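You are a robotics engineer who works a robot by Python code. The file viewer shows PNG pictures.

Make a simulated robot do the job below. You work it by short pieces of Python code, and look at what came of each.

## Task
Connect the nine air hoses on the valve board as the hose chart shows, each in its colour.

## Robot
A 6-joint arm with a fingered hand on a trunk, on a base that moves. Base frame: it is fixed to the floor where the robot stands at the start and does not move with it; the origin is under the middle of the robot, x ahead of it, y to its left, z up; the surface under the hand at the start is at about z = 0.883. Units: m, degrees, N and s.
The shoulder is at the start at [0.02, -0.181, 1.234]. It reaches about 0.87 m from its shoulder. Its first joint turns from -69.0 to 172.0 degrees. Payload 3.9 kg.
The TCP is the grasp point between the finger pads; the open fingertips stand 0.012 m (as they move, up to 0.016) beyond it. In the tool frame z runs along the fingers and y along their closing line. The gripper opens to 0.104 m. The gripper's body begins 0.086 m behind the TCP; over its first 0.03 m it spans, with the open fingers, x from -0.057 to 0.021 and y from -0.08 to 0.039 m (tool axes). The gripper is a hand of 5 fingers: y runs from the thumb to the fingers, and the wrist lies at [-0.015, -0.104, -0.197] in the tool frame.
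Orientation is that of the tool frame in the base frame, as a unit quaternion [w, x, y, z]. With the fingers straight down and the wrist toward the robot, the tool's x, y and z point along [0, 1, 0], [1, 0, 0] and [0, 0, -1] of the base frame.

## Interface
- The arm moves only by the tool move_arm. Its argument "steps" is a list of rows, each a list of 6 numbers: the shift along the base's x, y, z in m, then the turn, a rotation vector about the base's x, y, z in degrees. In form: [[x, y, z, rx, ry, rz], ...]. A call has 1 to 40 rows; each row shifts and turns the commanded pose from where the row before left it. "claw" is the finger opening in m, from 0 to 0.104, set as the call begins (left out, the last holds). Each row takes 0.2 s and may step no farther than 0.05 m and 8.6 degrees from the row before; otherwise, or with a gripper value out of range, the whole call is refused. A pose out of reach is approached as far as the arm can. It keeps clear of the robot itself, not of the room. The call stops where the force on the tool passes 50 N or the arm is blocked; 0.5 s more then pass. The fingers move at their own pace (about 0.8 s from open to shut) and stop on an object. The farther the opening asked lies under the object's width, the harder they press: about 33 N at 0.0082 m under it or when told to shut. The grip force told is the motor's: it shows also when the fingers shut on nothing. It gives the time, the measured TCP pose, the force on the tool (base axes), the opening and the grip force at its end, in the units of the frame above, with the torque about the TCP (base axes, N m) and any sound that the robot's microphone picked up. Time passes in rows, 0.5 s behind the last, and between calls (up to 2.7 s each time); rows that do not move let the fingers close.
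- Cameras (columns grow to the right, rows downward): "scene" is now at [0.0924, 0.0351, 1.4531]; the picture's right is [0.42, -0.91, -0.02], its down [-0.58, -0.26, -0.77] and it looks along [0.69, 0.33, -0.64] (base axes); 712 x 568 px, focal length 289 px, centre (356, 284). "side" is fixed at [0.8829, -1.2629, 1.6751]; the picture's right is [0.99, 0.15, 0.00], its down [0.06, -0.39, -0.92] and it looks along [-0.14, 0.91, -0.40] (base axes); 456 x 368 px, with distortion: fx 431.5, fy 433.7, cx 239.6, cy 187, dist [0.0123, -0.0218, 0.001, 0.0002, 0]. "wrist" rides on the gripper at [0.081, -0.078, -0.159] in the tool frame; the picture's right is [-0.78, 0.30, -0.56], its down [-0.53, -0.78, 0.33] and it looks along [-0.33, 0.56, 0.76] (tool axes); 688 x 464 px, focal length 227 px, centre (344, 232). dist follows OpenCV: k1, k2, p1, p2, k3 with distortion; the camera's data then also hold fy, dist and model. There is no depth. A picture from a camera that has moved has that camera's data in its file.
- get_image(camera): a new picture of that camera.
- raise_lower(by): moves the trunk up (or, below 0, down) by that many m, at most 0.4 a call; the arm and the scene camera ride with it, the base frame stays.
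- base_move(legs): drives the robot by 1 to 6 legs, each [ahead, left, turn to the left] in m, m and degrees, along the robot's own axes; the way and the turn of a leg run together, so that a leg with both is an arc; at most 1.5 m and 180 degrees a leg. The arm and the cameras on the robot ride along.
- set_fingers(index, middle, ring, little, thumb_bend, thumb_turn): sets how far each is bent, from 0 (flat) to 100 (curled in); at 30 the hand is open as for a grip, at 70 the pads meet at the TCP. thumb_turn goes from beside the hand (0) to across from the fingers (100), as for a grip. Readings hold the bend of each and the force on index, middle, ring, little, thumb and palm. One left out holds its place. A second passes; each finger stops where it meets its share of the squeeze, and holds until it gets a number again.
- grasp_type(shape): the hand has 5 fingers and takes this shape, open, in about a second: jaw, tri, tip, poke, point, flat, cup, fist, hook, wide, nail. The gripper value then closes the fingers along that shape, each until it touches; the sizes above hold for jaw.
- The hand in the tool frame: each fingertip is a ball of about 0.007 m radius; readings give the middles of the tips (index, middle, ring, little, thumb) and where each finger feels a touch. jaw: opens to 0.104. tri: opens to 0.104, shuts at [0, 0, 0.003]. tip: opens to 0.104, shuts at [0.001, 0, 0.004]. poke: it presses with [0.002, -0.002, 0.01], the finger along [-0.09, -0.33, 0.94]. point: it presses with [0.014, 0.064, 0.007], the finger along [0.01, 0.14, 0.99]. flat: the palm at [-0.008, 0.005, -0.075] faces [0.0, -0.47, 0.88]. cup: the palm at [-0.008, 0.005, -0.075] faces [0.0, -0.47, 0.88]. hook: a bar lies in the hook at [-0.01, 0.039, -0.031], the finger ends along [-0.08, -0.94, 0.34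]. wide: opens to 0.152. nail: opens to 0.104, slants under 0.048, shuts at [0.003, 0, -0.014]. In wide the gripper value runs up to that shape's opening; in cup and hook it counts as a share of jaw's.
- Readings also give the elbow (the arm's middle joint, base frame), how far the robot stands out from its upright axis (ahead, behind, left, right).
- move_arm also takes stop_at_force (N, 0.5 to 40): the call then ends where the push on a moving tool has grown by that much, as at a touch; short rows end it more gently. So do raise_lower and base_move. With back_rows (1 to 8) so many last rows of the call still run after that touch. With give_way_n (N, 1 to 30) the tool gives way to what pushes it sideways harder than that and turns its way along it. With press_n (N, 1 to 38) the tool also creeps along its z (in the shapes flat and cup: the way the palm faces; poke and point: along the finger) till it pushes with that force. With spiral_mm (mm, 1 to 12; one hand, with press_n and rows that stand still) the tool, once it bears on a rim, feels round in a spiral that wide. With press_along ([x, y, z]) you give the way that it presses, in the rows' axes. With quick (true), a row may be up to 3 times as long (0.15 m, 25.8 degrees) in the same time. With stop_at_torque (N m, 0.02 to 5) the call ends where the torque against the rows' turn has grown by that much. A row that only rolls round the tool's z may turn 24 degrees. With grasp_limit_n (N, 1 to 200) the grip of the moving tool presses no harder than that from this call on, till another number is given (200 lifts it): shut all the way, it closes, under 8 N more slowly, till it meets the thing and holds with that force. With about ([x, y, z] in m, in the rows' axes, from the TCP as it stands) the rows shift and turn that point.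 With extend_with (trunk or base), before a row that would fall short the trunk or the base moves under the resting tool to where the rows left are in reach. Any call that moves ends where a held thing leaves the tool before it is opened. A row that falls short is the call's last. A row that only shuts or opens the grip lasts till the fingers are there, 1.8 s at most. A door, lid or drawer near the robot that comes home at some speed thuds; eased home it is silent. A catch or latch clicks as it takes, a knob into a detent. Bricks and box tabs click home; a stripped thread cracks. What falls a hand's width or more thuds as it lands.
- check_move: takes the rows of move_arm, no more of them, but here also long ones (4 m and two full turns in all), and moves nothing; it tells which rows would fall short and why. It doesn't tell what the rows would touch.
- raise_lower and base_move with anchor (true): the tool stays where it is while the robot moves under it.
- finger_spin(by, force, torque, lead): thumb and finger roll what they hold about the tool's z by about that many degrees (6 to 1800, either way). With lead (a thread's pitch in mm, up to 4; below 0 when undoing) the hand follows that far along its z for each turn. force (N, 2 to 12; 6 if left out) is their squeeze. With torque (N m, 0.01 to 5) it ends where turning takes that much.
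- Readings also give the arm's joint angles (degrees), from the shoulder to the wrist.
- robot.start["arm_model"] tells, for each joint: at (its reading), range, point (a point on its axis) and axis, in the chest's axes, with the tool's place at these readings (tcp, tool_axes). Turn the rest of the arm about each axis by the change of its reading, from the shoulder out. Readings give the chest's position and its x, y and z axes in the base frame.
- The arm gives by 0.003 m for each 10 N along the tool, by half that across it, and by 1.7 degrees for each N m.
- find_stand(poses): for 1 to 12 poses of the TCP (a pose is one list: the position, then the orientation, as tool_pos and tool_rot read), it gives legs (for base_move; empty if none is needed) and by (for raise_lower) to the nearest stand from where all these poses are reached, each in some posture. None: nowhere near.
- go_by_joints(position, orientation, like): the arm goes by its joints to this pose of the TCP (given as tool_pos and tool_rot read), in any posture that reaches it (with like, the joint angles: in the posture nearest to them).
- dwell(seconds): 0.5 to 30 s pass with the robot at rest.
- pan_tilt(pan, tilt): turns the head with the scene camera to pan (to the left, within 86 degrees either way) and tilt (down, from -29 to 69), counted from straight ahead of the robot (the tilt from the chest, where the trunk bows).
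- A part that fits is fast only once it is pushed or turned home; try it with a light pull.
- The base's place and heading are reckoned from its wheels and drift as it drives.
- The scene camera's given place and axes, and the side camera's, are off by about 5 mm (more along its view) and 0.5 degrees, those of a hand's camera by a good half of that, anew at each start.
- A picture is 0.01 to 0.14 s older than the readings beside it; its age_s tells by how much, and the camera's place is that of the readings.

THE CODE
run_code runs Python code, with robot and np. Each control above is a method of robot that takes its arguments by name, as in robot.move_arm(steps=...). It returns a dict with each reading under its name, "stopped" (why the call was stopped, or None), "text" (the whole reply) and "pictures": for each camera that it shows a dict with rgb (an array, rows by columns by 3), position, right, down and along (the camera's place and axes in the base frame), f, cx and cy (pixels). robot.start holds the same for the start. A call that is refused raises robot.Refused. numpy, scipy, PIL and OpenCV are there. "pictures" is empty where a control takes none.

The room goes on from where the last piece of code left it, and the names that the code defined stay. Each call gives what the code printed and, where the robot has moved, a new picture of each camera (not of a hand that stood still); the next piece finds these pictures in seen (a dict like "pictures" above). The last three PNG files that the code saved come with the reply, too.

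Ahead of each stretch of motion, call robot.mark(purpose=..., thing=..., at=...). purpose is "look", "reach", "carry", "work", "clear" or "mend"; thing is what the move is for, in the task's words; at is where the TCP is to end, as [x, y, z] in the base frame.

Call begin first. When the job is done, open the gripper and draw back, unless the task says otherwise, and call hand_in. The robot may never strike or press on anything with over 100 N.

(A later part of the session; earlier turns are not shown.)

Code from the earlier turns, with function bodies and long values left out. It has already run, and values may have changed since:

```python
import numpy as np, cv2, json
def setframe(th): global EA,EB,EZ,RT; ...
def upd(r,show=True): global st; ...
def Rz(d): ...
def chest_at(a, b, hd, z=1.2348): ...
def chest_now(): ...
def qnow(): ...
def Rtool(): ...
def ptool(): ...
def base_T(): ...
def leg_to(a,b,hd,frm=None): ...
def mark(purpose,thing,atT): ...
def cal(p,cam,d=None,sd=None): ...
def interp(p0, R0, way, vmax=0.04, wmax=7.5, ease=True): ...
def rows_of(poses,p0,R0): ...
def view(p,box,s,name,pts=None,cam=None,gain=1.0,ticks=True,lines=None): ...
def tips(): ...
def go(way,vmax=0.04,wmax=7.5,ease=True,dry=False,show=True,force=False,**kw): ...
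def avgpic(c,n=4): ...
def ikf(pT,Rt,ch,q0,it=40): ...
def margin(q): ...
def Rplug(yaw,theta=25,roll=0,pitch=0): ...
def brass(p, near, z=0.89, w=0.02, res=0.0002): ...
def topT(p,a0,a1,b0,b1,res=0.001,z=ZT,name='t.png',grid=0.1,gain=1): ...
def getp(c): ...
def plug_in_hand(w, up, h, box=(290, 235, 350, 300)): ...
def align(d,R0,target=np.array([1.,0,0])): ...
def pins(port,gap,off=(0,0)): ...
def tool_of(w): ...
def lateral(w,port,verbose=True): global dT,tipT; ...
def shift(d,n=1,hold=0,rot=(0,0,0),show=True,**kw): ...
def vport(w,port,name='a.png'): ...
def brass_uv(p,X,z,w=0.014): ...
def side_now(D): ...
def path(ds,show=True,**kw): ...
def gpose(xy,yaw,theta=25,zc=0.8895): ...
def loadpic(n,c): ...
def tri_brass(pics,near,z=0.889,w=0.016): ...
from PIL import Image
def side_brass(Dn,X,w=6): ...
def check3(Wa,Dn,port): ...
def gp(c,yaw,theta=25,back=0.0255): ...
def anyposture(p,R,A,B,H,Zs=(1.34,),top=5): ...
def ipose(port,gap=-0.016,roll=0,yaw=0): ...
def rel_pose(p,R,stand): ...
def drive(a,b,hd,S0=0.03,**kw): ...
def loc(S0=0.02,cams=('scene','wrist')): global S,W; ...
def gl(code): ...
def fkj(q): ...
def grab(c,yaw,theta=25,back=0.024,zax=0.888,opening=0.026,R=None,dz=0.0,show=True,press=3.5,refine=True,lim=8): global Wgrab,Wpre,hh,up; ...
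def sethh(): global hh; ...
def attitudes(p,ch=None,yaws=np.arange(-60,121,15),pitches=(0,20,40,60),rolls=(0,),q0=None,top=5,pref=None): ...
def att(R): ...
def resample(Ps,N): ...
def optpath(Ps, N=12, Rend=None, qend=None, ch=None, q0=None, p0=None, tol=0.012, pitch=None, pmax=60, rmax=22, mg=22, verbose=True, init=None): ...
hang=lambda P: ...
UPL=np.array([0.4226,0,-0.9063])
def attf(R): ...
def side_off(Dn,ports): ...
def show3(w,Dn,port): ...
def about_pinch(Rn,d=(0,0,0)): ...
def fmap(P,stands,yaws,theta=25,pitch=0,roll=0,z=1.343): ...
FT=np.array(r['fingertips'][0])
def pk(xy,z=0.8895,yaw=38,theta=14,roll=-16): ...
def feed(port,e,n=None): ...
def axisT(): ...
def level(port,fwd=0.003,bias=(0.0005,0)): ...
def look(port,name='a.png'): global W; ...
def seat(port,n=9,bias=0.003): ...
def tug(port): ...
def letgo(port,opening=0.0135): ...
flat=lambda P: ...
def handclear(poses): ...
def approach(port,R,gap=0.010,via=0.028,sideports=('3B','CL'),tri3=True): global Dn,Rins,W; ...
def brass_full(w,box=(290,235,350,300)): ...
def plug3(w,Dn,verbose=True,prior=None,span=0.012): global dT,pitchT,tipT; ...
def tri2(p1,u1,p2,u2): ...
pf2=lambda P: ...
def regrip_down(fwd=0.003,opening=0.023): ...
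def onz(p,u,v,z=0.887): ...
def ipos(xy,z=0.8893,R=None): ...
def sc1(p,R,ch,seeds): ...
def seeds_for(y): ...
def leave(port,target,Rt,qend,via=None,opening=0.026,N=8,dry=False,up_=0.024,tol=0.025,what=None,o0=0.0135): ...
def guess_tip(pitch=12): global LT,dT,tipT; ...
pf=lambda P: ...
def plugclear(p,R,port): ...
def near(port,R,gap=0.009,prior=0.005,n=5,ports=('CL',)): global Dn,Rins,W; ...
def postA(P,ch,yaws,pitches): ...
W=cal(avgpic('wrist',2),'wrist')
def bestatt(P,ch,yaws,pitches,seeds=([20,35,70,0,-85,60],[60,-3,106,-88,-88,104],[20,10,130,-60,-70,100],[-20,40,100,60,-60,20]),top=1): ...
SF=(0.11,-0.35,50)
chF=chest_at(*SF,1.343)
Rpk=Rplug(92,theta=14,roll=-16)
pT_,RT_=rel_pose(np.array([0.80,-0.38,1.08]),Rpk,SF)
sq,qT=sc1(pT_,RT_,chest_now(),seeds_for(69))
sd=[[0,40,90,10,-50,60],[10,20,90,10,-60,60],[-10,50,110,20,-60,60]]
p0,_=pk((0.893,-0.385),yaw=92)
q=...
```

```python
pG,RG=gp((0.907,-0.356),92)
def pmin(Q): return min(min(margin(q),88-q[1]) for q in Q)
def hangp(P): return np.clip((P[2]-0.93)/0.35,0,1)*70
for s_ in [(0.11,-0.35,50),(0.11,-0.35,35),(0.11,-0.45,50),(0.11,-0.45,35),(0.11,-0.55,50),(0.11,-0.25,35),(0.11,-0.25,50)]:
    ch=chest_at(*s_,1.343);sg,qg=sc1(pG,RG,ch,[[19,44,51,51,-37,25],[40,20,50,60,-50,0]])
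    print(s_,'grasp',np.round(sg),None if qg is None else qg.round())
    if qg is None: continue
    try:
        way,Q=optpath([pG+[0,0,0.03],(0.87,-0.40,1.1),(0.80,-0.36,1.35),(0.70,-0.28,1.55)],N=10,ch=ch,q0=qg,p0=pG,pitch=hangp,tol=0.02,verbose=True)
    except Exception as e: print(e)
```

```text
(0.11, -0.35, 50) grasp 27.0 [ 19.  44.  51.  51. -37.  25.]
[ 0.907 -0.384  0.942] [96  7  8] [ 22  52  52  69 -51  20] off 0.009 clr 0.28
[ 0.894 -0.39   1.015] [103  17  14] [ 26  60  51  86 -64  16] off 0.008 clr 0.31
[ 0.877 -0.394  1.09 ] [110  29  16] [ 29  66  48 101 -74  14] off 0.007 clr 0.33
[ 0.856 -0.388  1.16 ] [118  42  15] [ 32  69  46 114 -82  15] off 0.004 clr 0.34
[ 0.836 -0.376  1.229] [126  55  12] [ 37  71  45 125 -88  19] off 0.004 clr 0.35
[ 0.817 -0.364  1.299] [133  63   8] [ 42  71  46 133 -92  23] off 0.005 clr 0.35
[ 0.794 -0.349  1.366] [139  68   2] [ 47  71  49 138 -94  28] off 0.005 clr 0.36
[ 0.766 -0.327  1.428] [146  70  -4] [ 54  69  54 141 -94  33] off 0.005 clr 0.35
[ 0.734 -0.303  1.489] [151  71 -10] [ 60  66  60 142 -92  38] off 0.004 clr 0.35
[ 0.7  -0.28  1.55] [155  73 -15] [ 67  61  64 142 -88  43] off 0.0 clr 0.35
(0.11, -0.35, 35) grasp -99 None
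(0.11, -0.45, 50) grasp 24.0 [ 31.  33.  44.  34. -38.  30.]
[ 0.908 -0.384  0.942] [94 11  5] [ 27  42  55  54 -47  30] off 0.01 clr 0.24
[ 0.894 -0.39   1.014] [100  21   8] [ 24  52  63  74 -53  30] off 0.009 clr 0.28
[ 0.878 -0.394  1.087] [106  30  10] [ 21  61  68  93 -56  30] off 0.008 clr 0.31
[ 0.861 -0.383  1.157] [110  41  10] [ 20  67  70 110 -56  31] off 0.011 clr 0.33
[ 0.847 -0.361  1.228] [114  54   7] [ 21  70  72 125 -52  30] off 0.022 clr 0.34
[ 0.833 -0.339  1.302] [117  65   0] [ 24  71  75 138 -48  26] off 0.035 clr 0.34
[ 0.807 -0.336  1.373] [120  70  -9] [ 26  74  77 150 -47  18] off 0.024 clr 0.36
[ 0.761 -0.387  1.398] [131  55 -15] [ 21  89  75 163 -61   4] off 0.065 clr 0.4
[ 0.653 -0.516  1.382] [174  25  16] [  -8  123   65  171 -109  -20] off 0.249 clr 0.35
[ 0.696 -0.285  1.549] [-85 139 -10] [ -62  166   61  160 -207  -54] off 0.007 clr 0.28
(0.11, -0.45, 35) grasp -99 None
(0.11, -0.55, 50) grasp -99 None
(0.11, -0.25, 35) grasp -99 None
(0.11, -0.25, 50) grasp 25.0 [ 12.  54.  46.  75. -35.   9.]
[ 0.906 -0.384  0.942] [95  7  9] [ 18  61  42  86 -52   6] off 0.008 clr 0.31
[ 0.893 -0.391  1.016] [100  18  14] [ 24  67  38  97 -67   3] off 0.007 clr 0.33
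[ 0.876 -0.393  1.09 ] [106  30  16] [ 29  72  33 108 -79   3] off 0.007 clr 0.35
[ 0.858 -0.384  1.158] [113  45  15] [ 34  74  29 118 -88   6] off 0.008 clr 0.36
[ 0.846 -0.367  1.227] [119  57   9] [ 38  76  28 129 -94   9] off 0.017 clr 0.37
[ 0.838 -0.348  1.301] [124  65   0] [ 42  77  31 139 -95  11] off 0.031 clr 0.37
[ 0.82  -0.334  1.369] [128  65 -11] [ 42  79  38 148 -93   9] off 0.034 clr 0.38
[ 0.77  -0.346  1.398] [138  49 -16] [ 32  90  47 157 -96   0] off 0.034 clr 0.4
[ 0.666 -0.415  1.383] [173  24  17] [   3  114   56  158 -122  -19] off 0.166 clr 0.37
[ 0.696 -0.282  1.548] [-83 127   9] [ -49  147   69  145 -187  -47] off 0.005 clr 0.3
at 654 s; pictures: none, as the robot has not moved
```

```python
Rpk=Rplug(92,theta=14,roll=-8);pP=np.r_[0.893,-0.385,0.8895]-Rpk@FT
sP,qP=sc1(pP,Rpk,chF,[[10,43,60,30,-30,40]]);print(sP,qP)
way,Q=optpath([pP+[0,0,0.05],(0.80,-0.33,1.07)],N=4,ch=chF,q0=qP,p0=pP,pitch=lambda P:0,tol=0.01,rmax=25,verbose=True)
pPre,RPre=way[-1][:2];qPre=Q[-1]
pT_,RT_=rel_pose(pPre,RPre,SF);print(pT_)
leave('CR',pT_,RT_,qPre,dry=True,N=6)
```

```text
26.87105658759718 [  4.8893  44.6017  69.2419  23.2349 -36.8711  49.6675]
[ 0.886 -0.386  0.945] [89 -6 -2] [  3  53  77  36 -45  55] off 0.002 clr 0.28
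[ 0.86  -0.367  0.986] [90 -4  6] [  1  60  86  47 -54  59] off 0.003 clr 0.3
[ 0.831 -0.348  1.027] [92 -4 11] [  1  66  93  56 -62  62] off 0.003 clr 0.32
[ 0.8  -0.33  1.07] [95 -5 15] [  2  72 100  63 -69  64] off 0.0 clr 0.34
[0.7431 0.4489 1.0699]
[0.796 0.25  0.963] [ 3 -3  5] [ 18  48  63   9 -75 107] off 0.022 clr 0.26
[0.785 0.276 0.982] [13 -5  8] [ 11  54  75  21 -77 102] off 0.03 clr 0.28
[0.78  0.323 1.005] [26 -6 12] [  7  59  84  33 -76  96] off 0.027 clr 0.3
[0.771 0.37  1.026] [41 -6 15] [  6  63  90  44 -75  87] off 0.022 clr 0.31
[0.758 0.412 1.048] [56 -5 16] [  5  66  95  53 -74  76] off 0.014 clr 0.32
[0.743 0.449 1.07 ] [72 -5 15] [  6  69 100  61 -73  64] off 0.0 clr 0.33
rows 14 err 0.0 qmin [  5.  39.  43.  -7. -77.  63.] qmax [ 31.  69. 100.  61. -65. 112.] qend [  6.  69. 100.  61. -73.  63.] step 11.0 elbow minz 1.132 wrist max a,b 0.733 0.387
    hand a<=0.832 (end 0.808) z>=0.940 b<=0.460 | cam a<=0.851
at 654 s; pictures: scene, wrist, side
```

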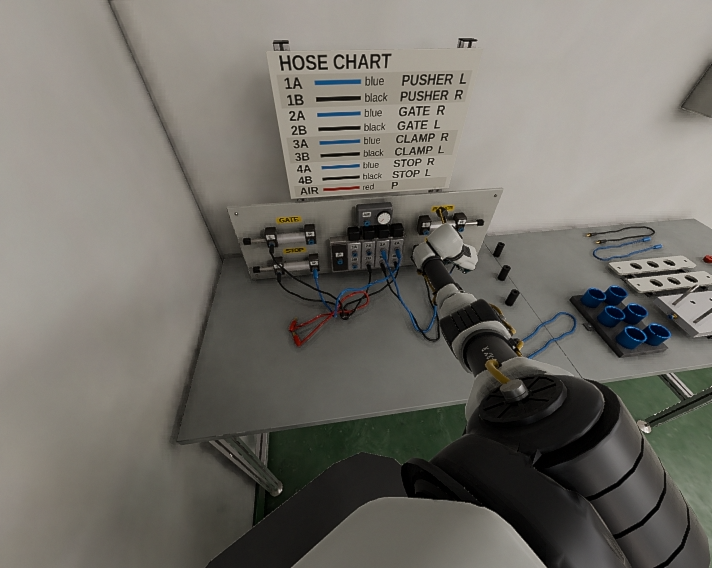

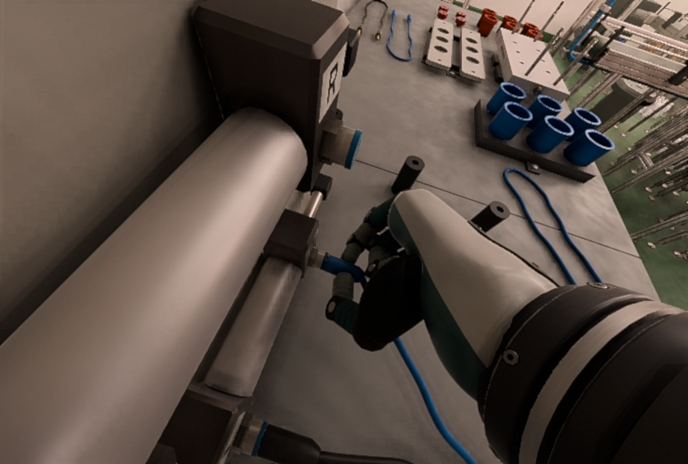

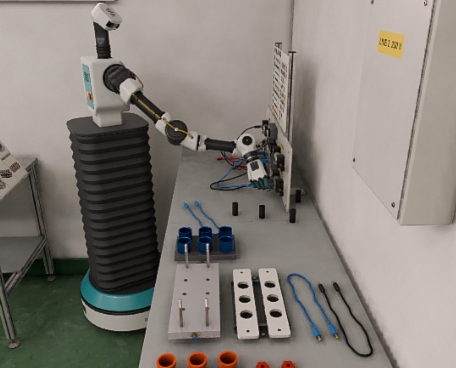

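```python
way,Q=optpath([pP+[0,0,0.05],(0.775,-0.30,1.085)],N=4,ch=chF,q0=qP,p0=pP,pitch=lambda P:0,tol=0.01,rmax=25,verbose=True)
pPre,RPre=way[-1][:2];qPre=Q[-1]
pT_,RT_=rel_pose(pPre,RPre,SF);print(pT_)
leave('CR',pT_,RT_,qPre,dry=True,N=6,via=[np.array([0.76,0.27,0.99])])
def arc(S0_,S1_,n=8):
    # poses of the base along one leg
    L=leg_to(*S1_,frm=S0_);out=[];p=np.array(S0_[:2],float);h=S0_[2];M=200
    for k in range(M):
        p=p+(Rz(h+L[2]*(k+0.5)/M)@np.r_[L[0],L[1],0])[:2]/M
        if (k+1)%(M//n)==0: out.append((p[0],p[1],h+L[2]*(k+1)/M))
    return out
def ride(p,S0_,S1_):
    for s_ in arc(S0_,S1_):
        print(np.round(s_,2),(np.r_[s_[0],s_[1],0]+Rz(s_[2]-S0_[2])@(np.array(p)-np.r_[S0_[0],S0_[1],0])).round(3))
ride(pT_,base_T(),SF)
```

```text
[ 0.882 -0.38   0.95 ] [89 -6 -2] [  2  53  79  36 -46  56] off 0.003 clr 0.28
[ 0.849 -0.354  0.994] [92 -4  5] [  0  61  90  46 -55  60] off 0.004 clr 0.3
[ 0.813 -0.326  1.039] [95 -4 10] [  0  67  99  54 -63  64] off 0.003 clr 0.32
[ 0.775 -0.3    1.085] [99 -4 13] [  2  72 107  61 -69  67] off 0.0 clr 0.34
[0.7319 0.4863 1.085 ]
[0.798 0.26  0.97 ] [ 4 -3  4] [ 18  47  65   8 -76 108] off 0.024 clr 0.26
[0.785 0.295 0.993] [15 -5  7] [ 11  53  79  20 -79 103] off 0.03 clr 0.28
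[0.776 0.348 1.018] [28 -6 10] [  7  58  89  31 -79  97] off 0.027 clr 0.3
[0.764 0.4   1.04 ] [44 -6 13] [  5  62  96  41 -78  88] off 0.022 clr 0.31
[0.749 0.445 1.062] [60 -5 14] [  5  65 102  50 -76  77] off 0.013 clr 0.32
[0.732 0.486 1.085] [76 -4 13] [  6  68 106  59 -74  65] off 0.0 clr 0.33
rows 14 err 0.0 qmin [  5.  39.  43.  -7. -79.  65.] qmax [ 31.  68. 106.  59. -65. 112.] qend [  6.  68. 106.  59. -74.  65.] step 12.0 elbow minz 1.131 wrist max a,b 0.733 0.419
    hand a<=0.832 (end 0.798) z>=0.940 b<=0.496 | cam a<=0.851
[ 0.08  0.57 29.82] [0.72  0.388 1.085]
[ 0.06  0.44 32.7 ] [0.713 0.289 1.085]
[ 0.05  0.31 35.58] [0.711 0.19  1.085]
[ 0.05  0.17 38.47] [0.714 0.091 1.085]
[ 0.06  0.04 41.35] [ 0.722 -0.008  1.085]
[ 0.07 -0.09 44.23] [ 0.735 -0.106  1.085]
[ 0.09 -0.22 47.12] [ 0.752 -0.203  1.085]
[ 0.11 -0.35 50.  ] [ 0.775 -0.3    1.085]
at 654 s; pictures: scene, wrist, side
```

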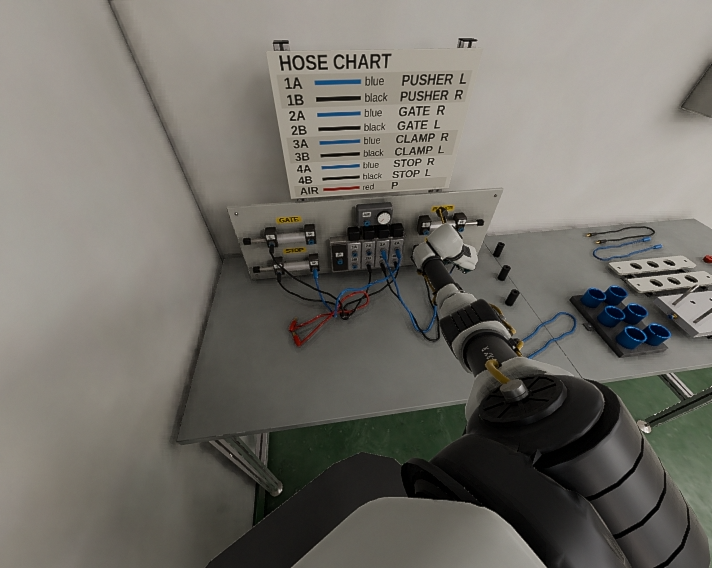

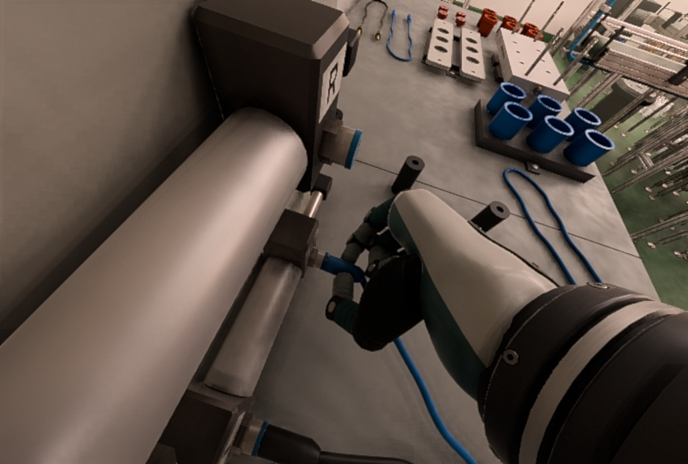

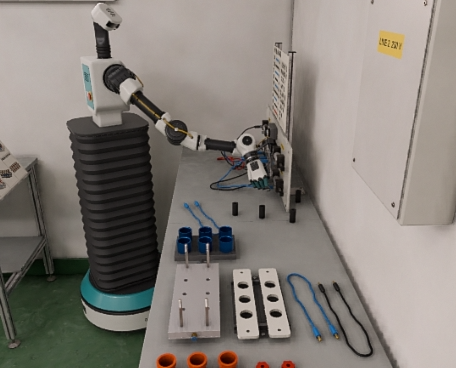

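```python
pT_=np.array([0.715,0.34,1.075])
for y in (15,25,35):
  for ro in (0,10):
    R_=Rplug(y,roll=ro,pitch=-5);print(y,ro,sc1(pT_,R_,chest_now(),[qnow(),[10,50,90,10,-70,100]]))
ride(pT_,base_T(),SF)
```

```text
15 0 (-99, None)
15 10 (-99, None)
25 0 (-99, None)
25 10 (-99, None)
35 0 (-99, None)
35 10 (-99, None)
[ 0.08  0.57 29.82] [0.71  0.241 1.075]
[ 0.06  0.44 32.7 ] [0.711 0.142 1.075]
[ 0.05  0.31 35.58] [0.716 0.043 1.075]
[ 0.05  0.17 38.47] [ 0.726 -0.056  1.075]
[ 0.06  0.04 41.35] [ 0.742 -0.154  1.075]
[ 0.07 -0.09 44.23] [ 0.762 -0.251  1.075]
[ 0.09 -0.22 47.12] [ 0.787 -0.347  1.075]
[ 0.11 -0.35 50.  ] [ 0.817 -0.441  1.075]
at 654 s; pictures: none, as the robot has not moved
```

```python
def letgo(port,opening=0.0135,side=0.0):
    mark('clear','hose plug at '+port,ptool()+[-0.03,0,0.04])
    r=path([[0.001,side*0.7,0.0005],[0,side*0.3,0]],claw=opening,show=False);print('open',r['finger_gap'],r['finger forces'],(np.array(r['wrist_force'])@RT).round(1))
def leave(port,target,Rt,qend,via=None,opening=0.026,N=8,dry=False,up_=0.024,tol=0.025,what=None,o0=0.0135,side=0.0):
    pA=ptool();RA=Rtool();p2=pA+[-0.010,side,0]+RA@UPL*up_;q2_,e_,_=ikf(p2,RA,chest_now(),qnow())
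    via=[p2+[-0.06,0,0.03]] if via is None else via
    way,Qp=optpath(list(via)+[target],N=N,q0=q2_,Rend=Rt,qend=qend,pitch=lambda P:0,tol=tol,rmax=25,verbose=dry)
    way=[(p2,RA,0.02)]+way;good=go(way,dry=True)
    if dry or not good: return False
    letgo(port,o0,side)
    if what: mark('reach',what[0],what[1])
    poses=interp(ptool(),Rtool(),way,vmax=0.04,wmax=8);rows=rows_of(poses,ptool(),Rtool())
    upd(robot.move_arm(steps=rows[:3]),False);upd(robot.move_arm(steps=rows[3:],claw=opening));return True
pT_,RT_=rel_pose(pPre,RPre,SF)
print(leave('CR',pT_,RT_,qPre,N=6,via=[np.array([0.76,0.27,0.99])],o0=0.016,side=-0.003,what=('far black hose',pT_)))
S=getp('scene');view(S,(220,180,560,380),4,'a.png',gain=1.5)
```

```text
rows 14 err 0.0 qmin [  5.  39.  43.  -7. -79.  65.] qmax [ 31.  68. 106.  59. -65. 112.] qend [  6.  68. 106.  59. -74.  65.] step 12.0 elbow minz 1.132 wrist max a,b 0.733 0.419
    hand a<=0.832 (end 0.798) z>=0.940 b<=0.496 | cam a<=0.851
open 0.0161 [0.1, 0.1, 0.0, 0.0, 0.0, 0.0] [-0.5 -1.  -0.3]
t 660.3 stop None T [0.7338 0.4878 1.084 ] F [0.7753 0.6316 0.3   ] M [-0.0048 -0.0194  0.03  ] gap 0.0254 gf 0.1 ff [0.1, 0.1, 0.0, 0.0, 0.1, 0.0] q [6.7, 67.2, 0.0, 105.8, 58.7, -74.1, 65.0]
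{"joints allow a turn about the tool's z of": [40.0, -110.0]}
True
at 660 s; pictures: scene, wrist, side, a.png
```

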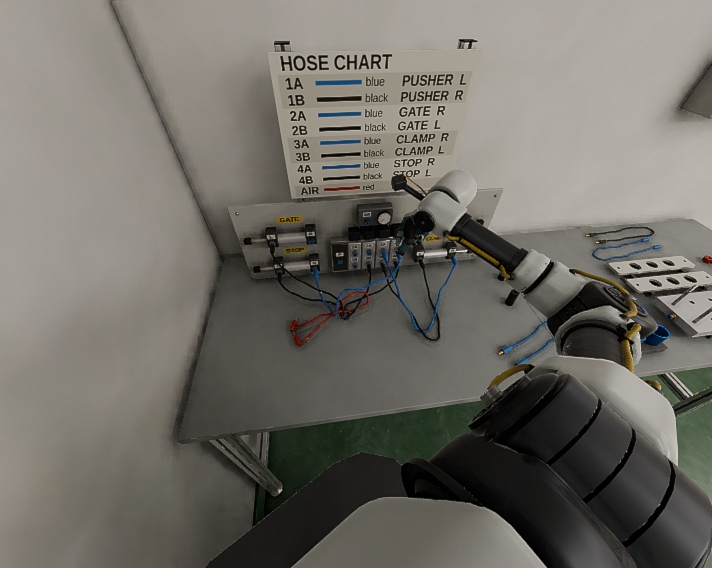

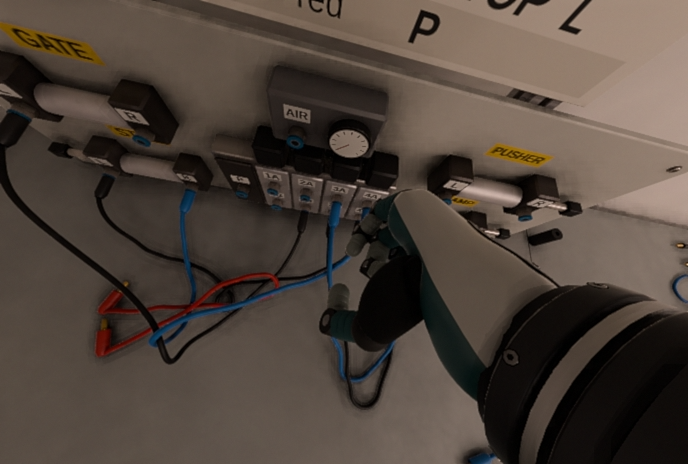

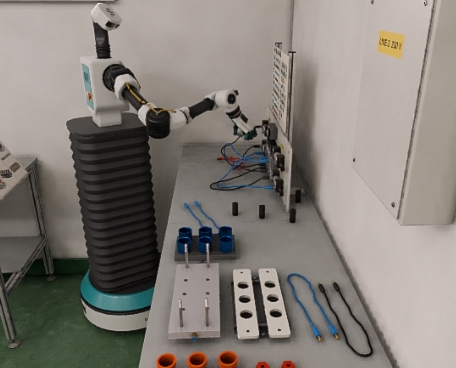

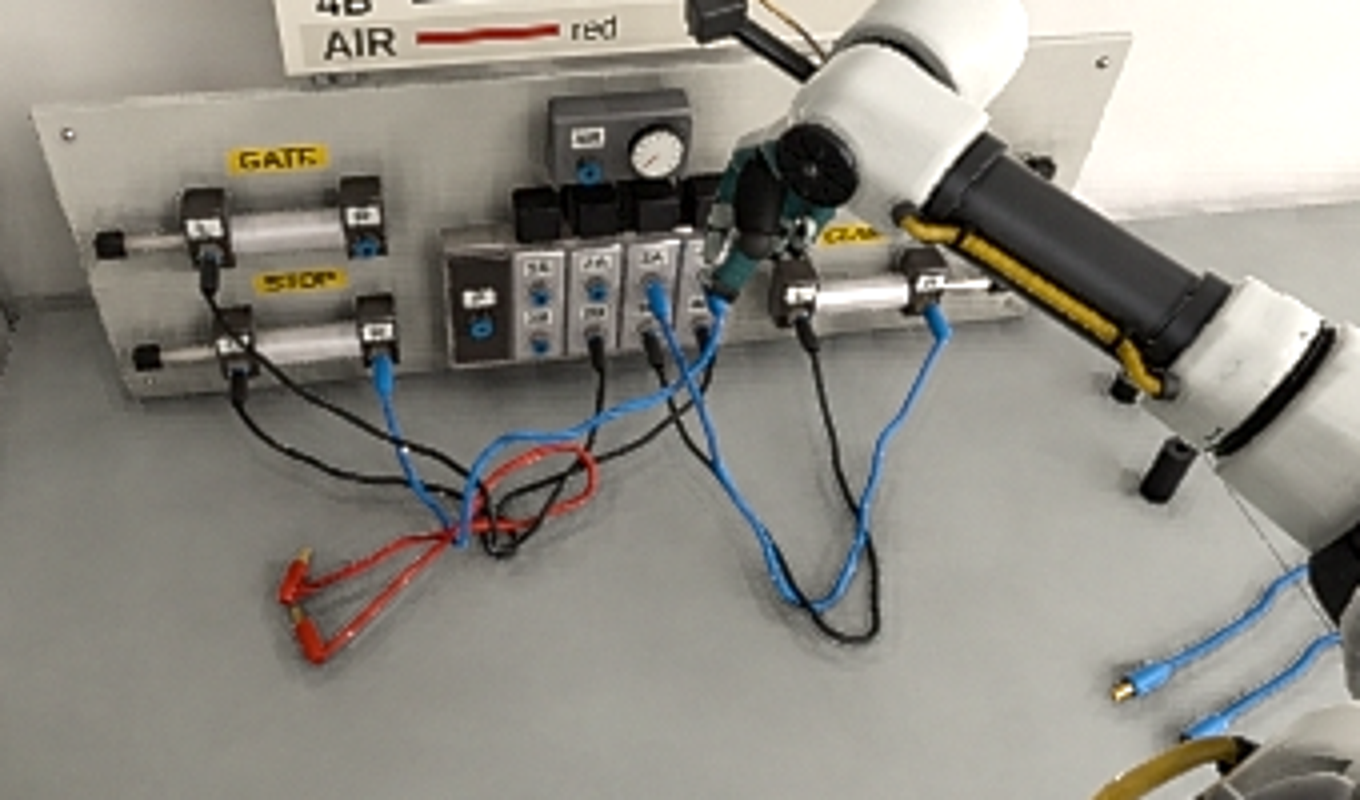

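```python
mark('reach','far black hose',pPre)
r=drive(*SF,S0=0.05)
D=cal(avgpic('side',4),'side')
a=topT(W,0.74,1.02,-0.68,-0.22,0.0006,z=0.886,name=None,grid=0.05,gain=1.6);b=topT(D,0.74,1.02,-0.68,-0.22,0.0006,z=0.886,name=None,grid=0.05,gain=1.3);c=topT(S,0.74,1.02,-0.68,-0.22,0.0006,z=0.886,name=None,grid=0.05,gain=1.3)
Image.fromarray(np.vstack([a,b,c])).save('a.png')
```

```text
t 668.9 stop None T [ 0.7764 -0.2715  1.0831] F [-0.1946  0.4606 -0.1   ] M [ 0.    0.   -0.03] gap 0.0254 gf 0.0 ff [0.1, 0.0, 0.1, 0.1, 0.1, 0.0] q [6.6, 67.2, 0.0, 105.9, 58.5, -74.0, 65.1]
drift [-17.1  -7.8] -2.38 n 19 rms 0.19 base [ 0.118 -0.35  51.021]
at 669 s; pictures: scene, wrist, side, a.png
```

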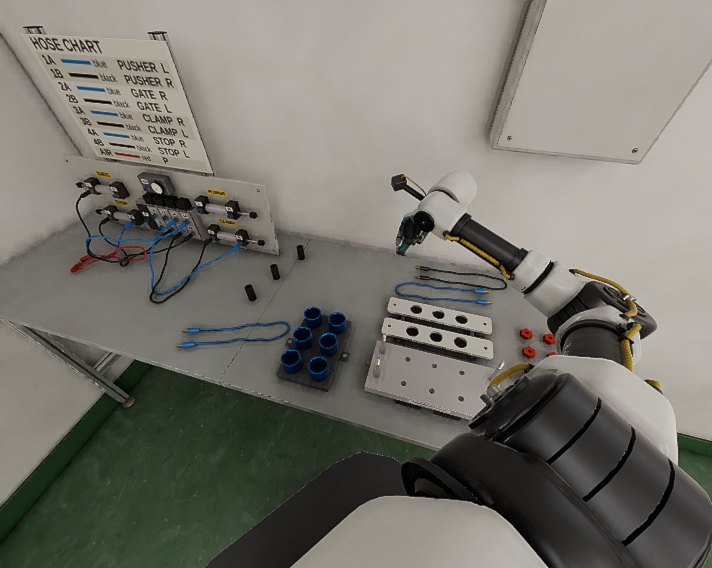

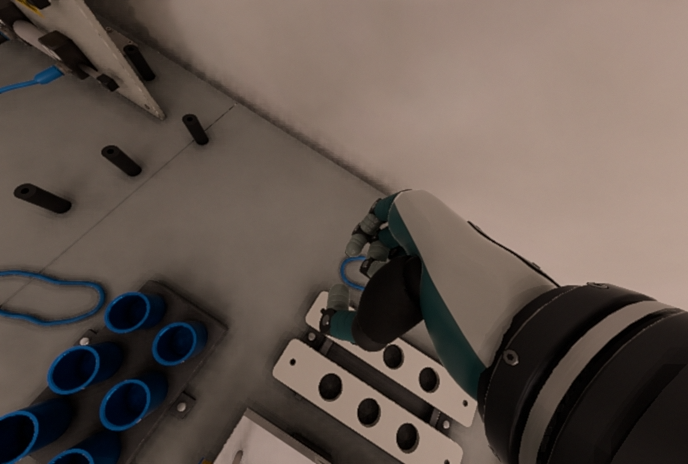

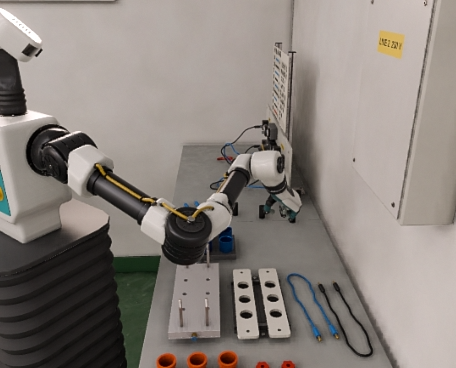

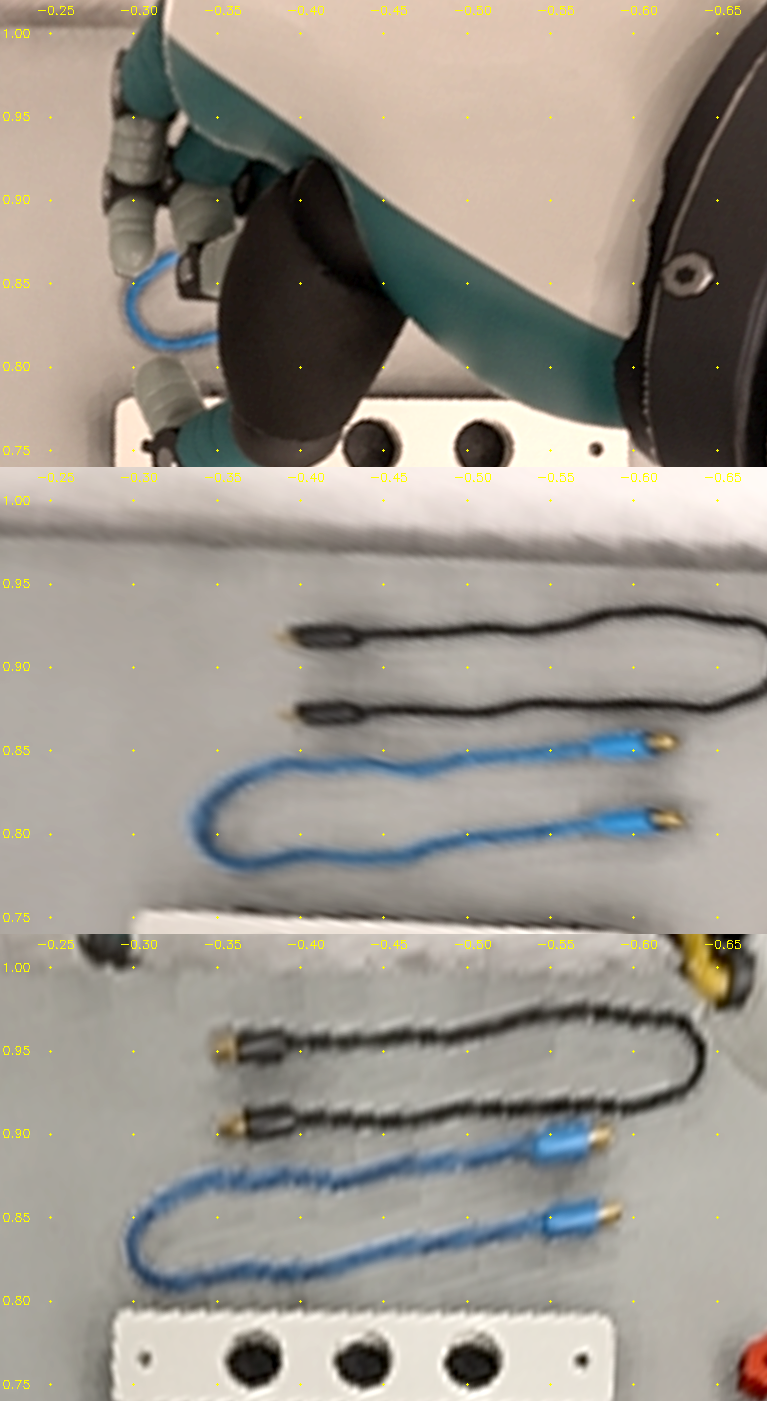

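```python
pP=np.r_[0.890,-0.402,0.8895]-Rpk@FT
way=[(pP+[-0.03,0.02,0.09],Rplug(93,theta=18,roll=2)),(pP+[0,0,0.035],Rpk)]
if go(way,dry=True):
    mark('reach','blue hose lying against the far black hose',pP)
    upd(robot.grasp_type(shape='poke'),False)
    r=go(way,vmax=0.04)
    W=cal(avgpic('wrist',2),'wrist');print(tips())
    a=topT(W,0.80,1.0,-0.50,-0.28,0.0003,z=0.886,name='a.png',grid=0.02,gain=1.8)
```

```text
rows 8 err 0.0 qmin [ -8.  53.  78.  26. -72.  58.] qmax [  6.  71. 104.  58. -39.  66.] qend [ -3.  53.  78.  26. -39.  58.] step 9.0 elbow minz 1.14 wrist max a,b 0.76 -0.39
    hand a<=0.941 (end 0.941) z>=0.934 b<=-0.287 | cam a<=0.790
rows 8 err 0.0 qmin [ -9.  53.  78.  26. -72.  58.] qmax [  6.  71. 104.  58. -39.  66.] qend [ -3.  53.  78.  26. -39.  58.] step 9.0 elbow minz 1.14 wrist max a,b 0.76 -0.39
    hand a<=0.941 (end 0.941) z>=0.934 b<=-0.287 | cam a<=0.790
t 672.7 stop None T [ 0.8843 -0.4047  0.9271] F [0.4878 0.2864 0.1   ] M [ 0.0097 -0.0025 -0.01  ] gap 0.0003 gf 0.1 ff [0.0, 0.0, 0.0, 0.1, 0.1, 0.0] q [-4.5, 53.9, 0.0, 79.5, 25.5, -38.9, 60.2]
{"joints allow a turn about the tool's z of": [100.0, -20.0]}
[[ 0.8848 -0.4023  0.924 ]
 [ 0.8748 -0.425   0.9693]
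 [ 0.8709 -0.4427  0.9728]
 [ 0.8705 -0.4572  0.9767]
 [ 0.8759 -0.4095  0.9685]]
at 673 s; pictures: scene, wrist, side, a.png
```

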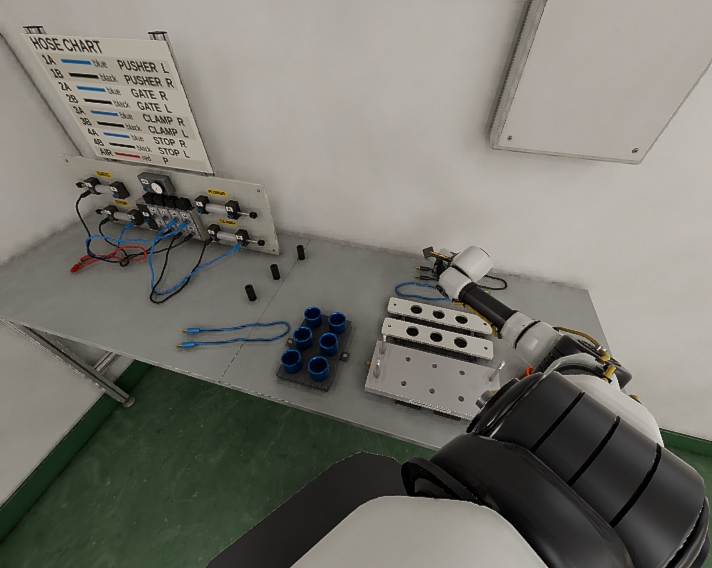

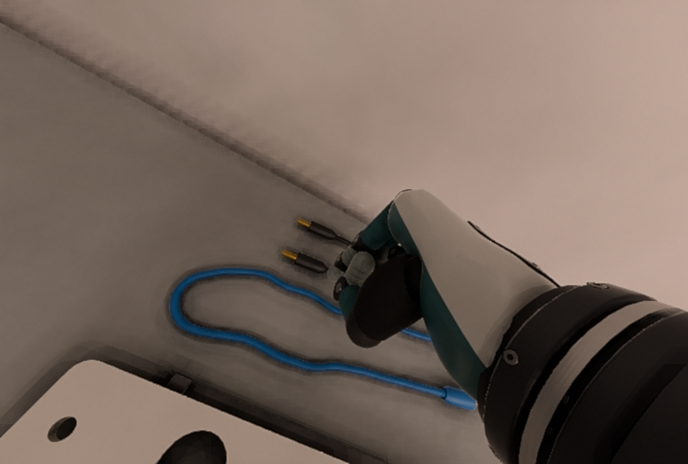

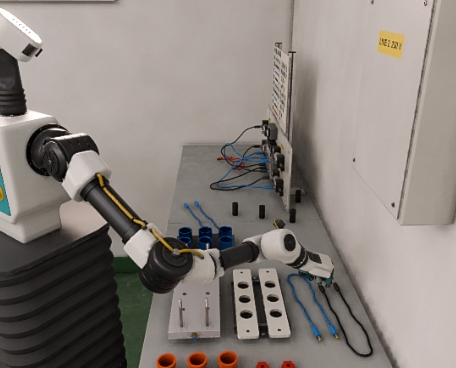

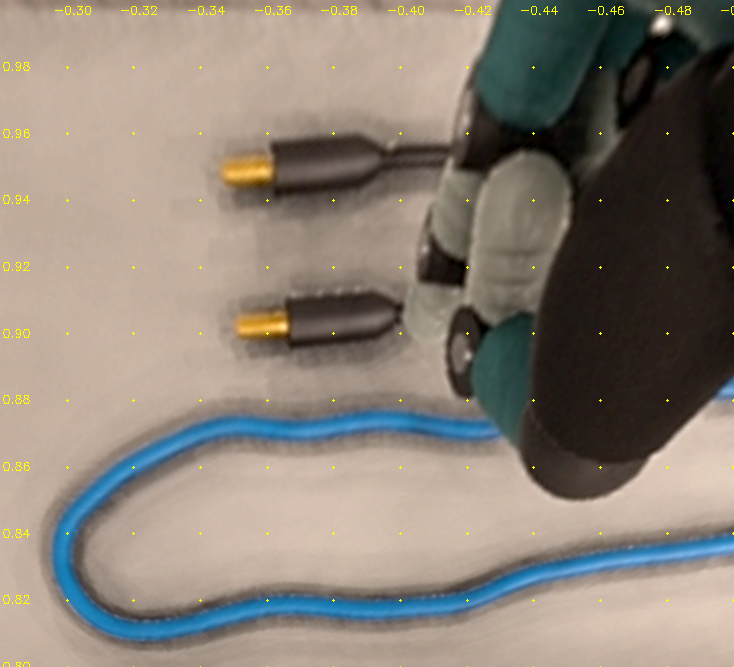

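```python
mark('work','blue hose lying against the far black hose',ptool()+[-0.036,0,-0.036])
r=path([[0.002,0,-0.016],[0.002,0,-0.013]],show=False)
r=path([[0,0,-0.003]]*4,stop_at_force=1.5,show=False);print(bool(r['stopped']),tips()[0],r['wrist_force'],r['finger forces'])
dz=0.0012 if r['stopped'] else 0
r=path([[-0.004,0,dz]]+[[-0.009,0,0]]*4,stop_at_force=6);print(tips()[0])
W=cal(avgpic('wrist',2),'wrist');a=topT(W,0.78,1.0,-0.50,-0.26,0.0003,z=0.886,name='a.png',grid=0.02,gain=1.8)
```

```text
True [ 0.8904 -0.4044  0.8859] [-0.9, -0.3, 1.1] [0.4, 0.1, 0.1, 0.0, 0.0, 0.0]
t 678.2 stop None T [ 0.8483 -0.4045  0.8909] F [0.4917 0.6987 0.4   ] M [0.0076 0.029  0.    ] gap 0.0003 gf 0.0 ff [0.1, 0.0, 0.0, 0.0, 0.0, 0.1] q [-10.8, 50.8, 0.0, 82.2, 17.1, -35.9, 67.9]
{"joints allow a turn about the tool's z of": [110.0, -20.0]}
[ 0.8495 -0.4014  0.8888]
at 678 s; pictures: scene, wrist, side, a.png
```

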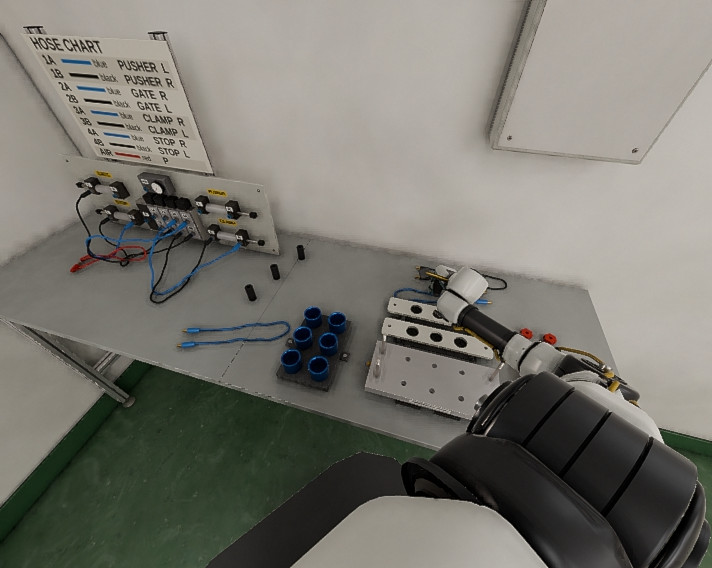

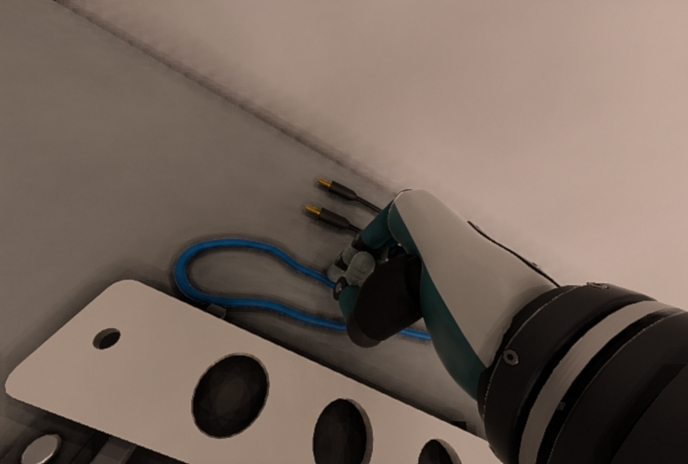

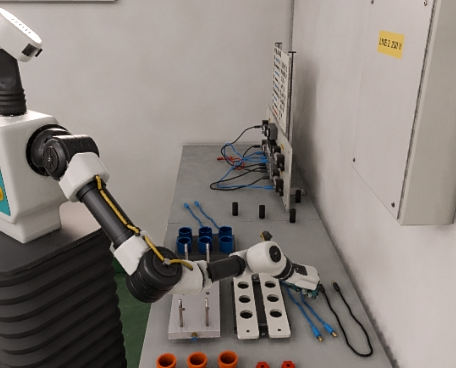

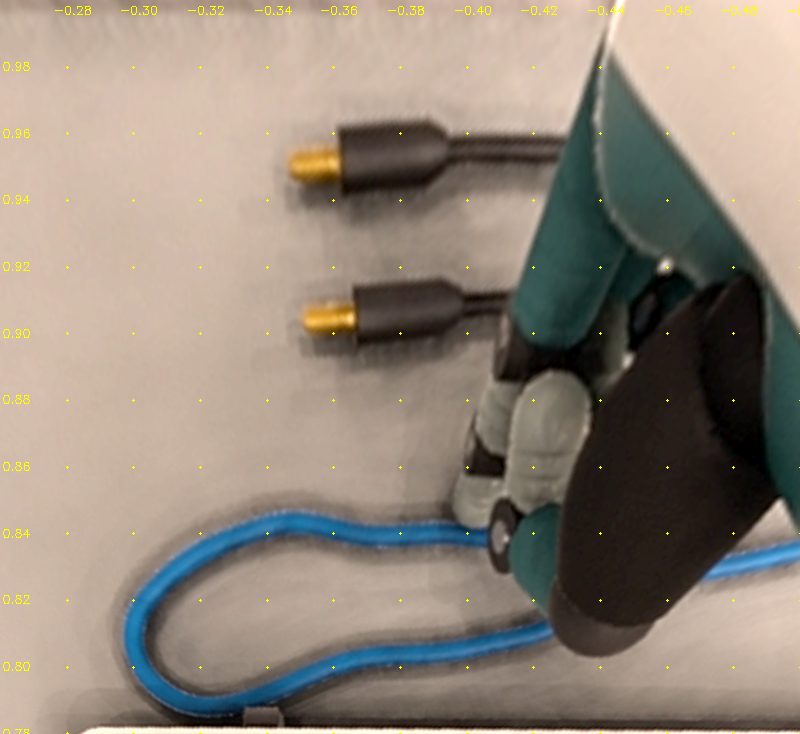

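```python
import dis,io
s=io.StringIO();dis.dis(grab,file=s)
L=[l for l in s.getvalue().splitlines() if l.strip()]
out=[];
for l in L:
    t=l.split()
    if t[0].isdigit() and len(t)>2 and t[1].isdigit(): out.append('\n')
    if '(' in l and any(k in l for k in ('LOAD_','STORE_','BINARY_OP','KW_NAMES','COMPARE')): out.append(('=' if 'STORE' in l else '')+l[l.index('(')+1:l.rindex(')')].replace('NULL + ','').replace(' + NULL',''))
print(' '.join(out))
print(brass(W,(0.905,-0.358),z=0.887,w=0.015))
```

```text
np array|self c None 2 float =c, R Rplug yaw theta R =Rg Rg back dz side yaw <code object <lambda> at 0x7f63a84aafa0, file "<string>", line 4> =f f c =pt, pt (0, 0, 0.016) + Rg =way ptool 2 pt 2 - 0.06 bool(>) pt (0, 0, 0.04) + Rg way + =way go way 0.03 opening False ('vmax', 'claw', 'show') =r getp 'wrist' =Wpre refine brass Wpre c, zax 0.014 =c2 =ang =sz ang yaw - 90 + 180 % 90 - =dy print 'refined' c2 round yaw dy + 1 sz 'shift' c2 c - round|self 4 np linalg norm|self c2 c - 0.008 bool(>) abs dy 16 bool(>) sz 1 0.011 bool(<) print 'not as expected' yaw dy 0.7 * + =yaw f c2 =pt tool_of Wpre 0 =p0 pt p0 - =d path d 0 d 1 -0.005 0 0 d 2 0.005 + 0.001 - 3 / 3 * + 5 show ('stop_at_force', 'show') =r r 'stopped' ptool 2 pt 2 0.005 + bool(>) print 'stopped high' touches r path (0, 0, 0) 3 * 0 lim, press (0, 0, -1) show ('claw', 'grasp_limit_n', 'press_n', 'press_along', 'show') =r print 'tips' tips 0 4 touches r getp 'wrist' =Wgrab tool_of Wgrab =p =Rw Rw 2 =up zax p 2 - =hh print 'hh' round hh 4 brass_px Wgrab (290, 235, 350, 300) Image fromarray|self np hstack|self Wpre Wgrab v =v view v (280, 230, 380, 315) 8 None 2.5 ('gain',) =v save|self 'a.png' r Exception =e print 'no brass' e None =e None =e =v np r_ c dirv yaw None 2 back * - dirv yaw 90 + None 2 side * + ZG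 dz + Rg PINCH @ -
(array([ 0.9032, -0.3596]), np.float64(94.83526722117237), array([0.0086, 0.0158]))
at 678 s; pictures: none, as the robot has not moved
```

```python
cK=np.array([0.904,-0.3595]);pG,RG=gp(cK,92,back=0.027)
mark('reach','far black hose, first plug',pG)
r=go([(ptool()+[0.008,0.002,0.018],Rtool()),(pG+[0,0,0.045],RG)],vmax=0.03,show=False)
upd(robot.grasp_type(shape='nail'),False)
r=grab(cK,92,back=0.027,zax=0.8865)
```

```text
refined [ 0.9029 -0.3605] 97.6 [0.0073 0.0157] shift [-0.0011 -0.001 ]
t 684.5 stop None T [ 0.9065 -0.3844  0.8753] F [ 0.0929 -0.4375 -0.2   ] M [-0.0097  0.0025  0.    ] gap 0.0256 gf 0.1 ff [0.1, 0.0, 0.1, 0.0, 0.9, 0.0] q [14.3, 46.3, 0.0, 56.0, 50.3, -36.6, 30.2]
{'touch': [None, None, None, None, [-0.0021, -0.0231, -0.007]], "joints allow a turn about the tool's z of": [60.0, -10.0]}
t 686.7 stop None T [ 0.9055 -0.3839  0.8741] F [-0.5303  0.3446  2.9   ] M [0.0025 0.0097 0.03  ] gap 0.0085 gf 7.9 ff [7.9, 0.0, 0.0, 0.1, 7.9, 0.0] q [14.5, 46.2, 0.0, 55.7, 50.4, -36.4, 30.0]
{'mean force': [-0.45, -0.33, 3.53], 'touch': [[0.0026, 0.0058, -0.0123], None, None, None, [0.0031, -0.0091, -0.0141]], "joints allow a turn about the tool's z of": [60.0, -10.0]}
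tips [[ 0.915  -0.386   0.8887]
 [ 0.8931 -0.3883  0.8895]] [[0.9113, -0.3865, 0.8864], None, None, None, [0.8964, -0.3873, 0.8882]]
hh 0.0121 (array([311.1, 261. ]), np.float64(14.9), array([ 8.2, 19.4]))
at 687 s; pictures: scene, wrist, side, a.png
```

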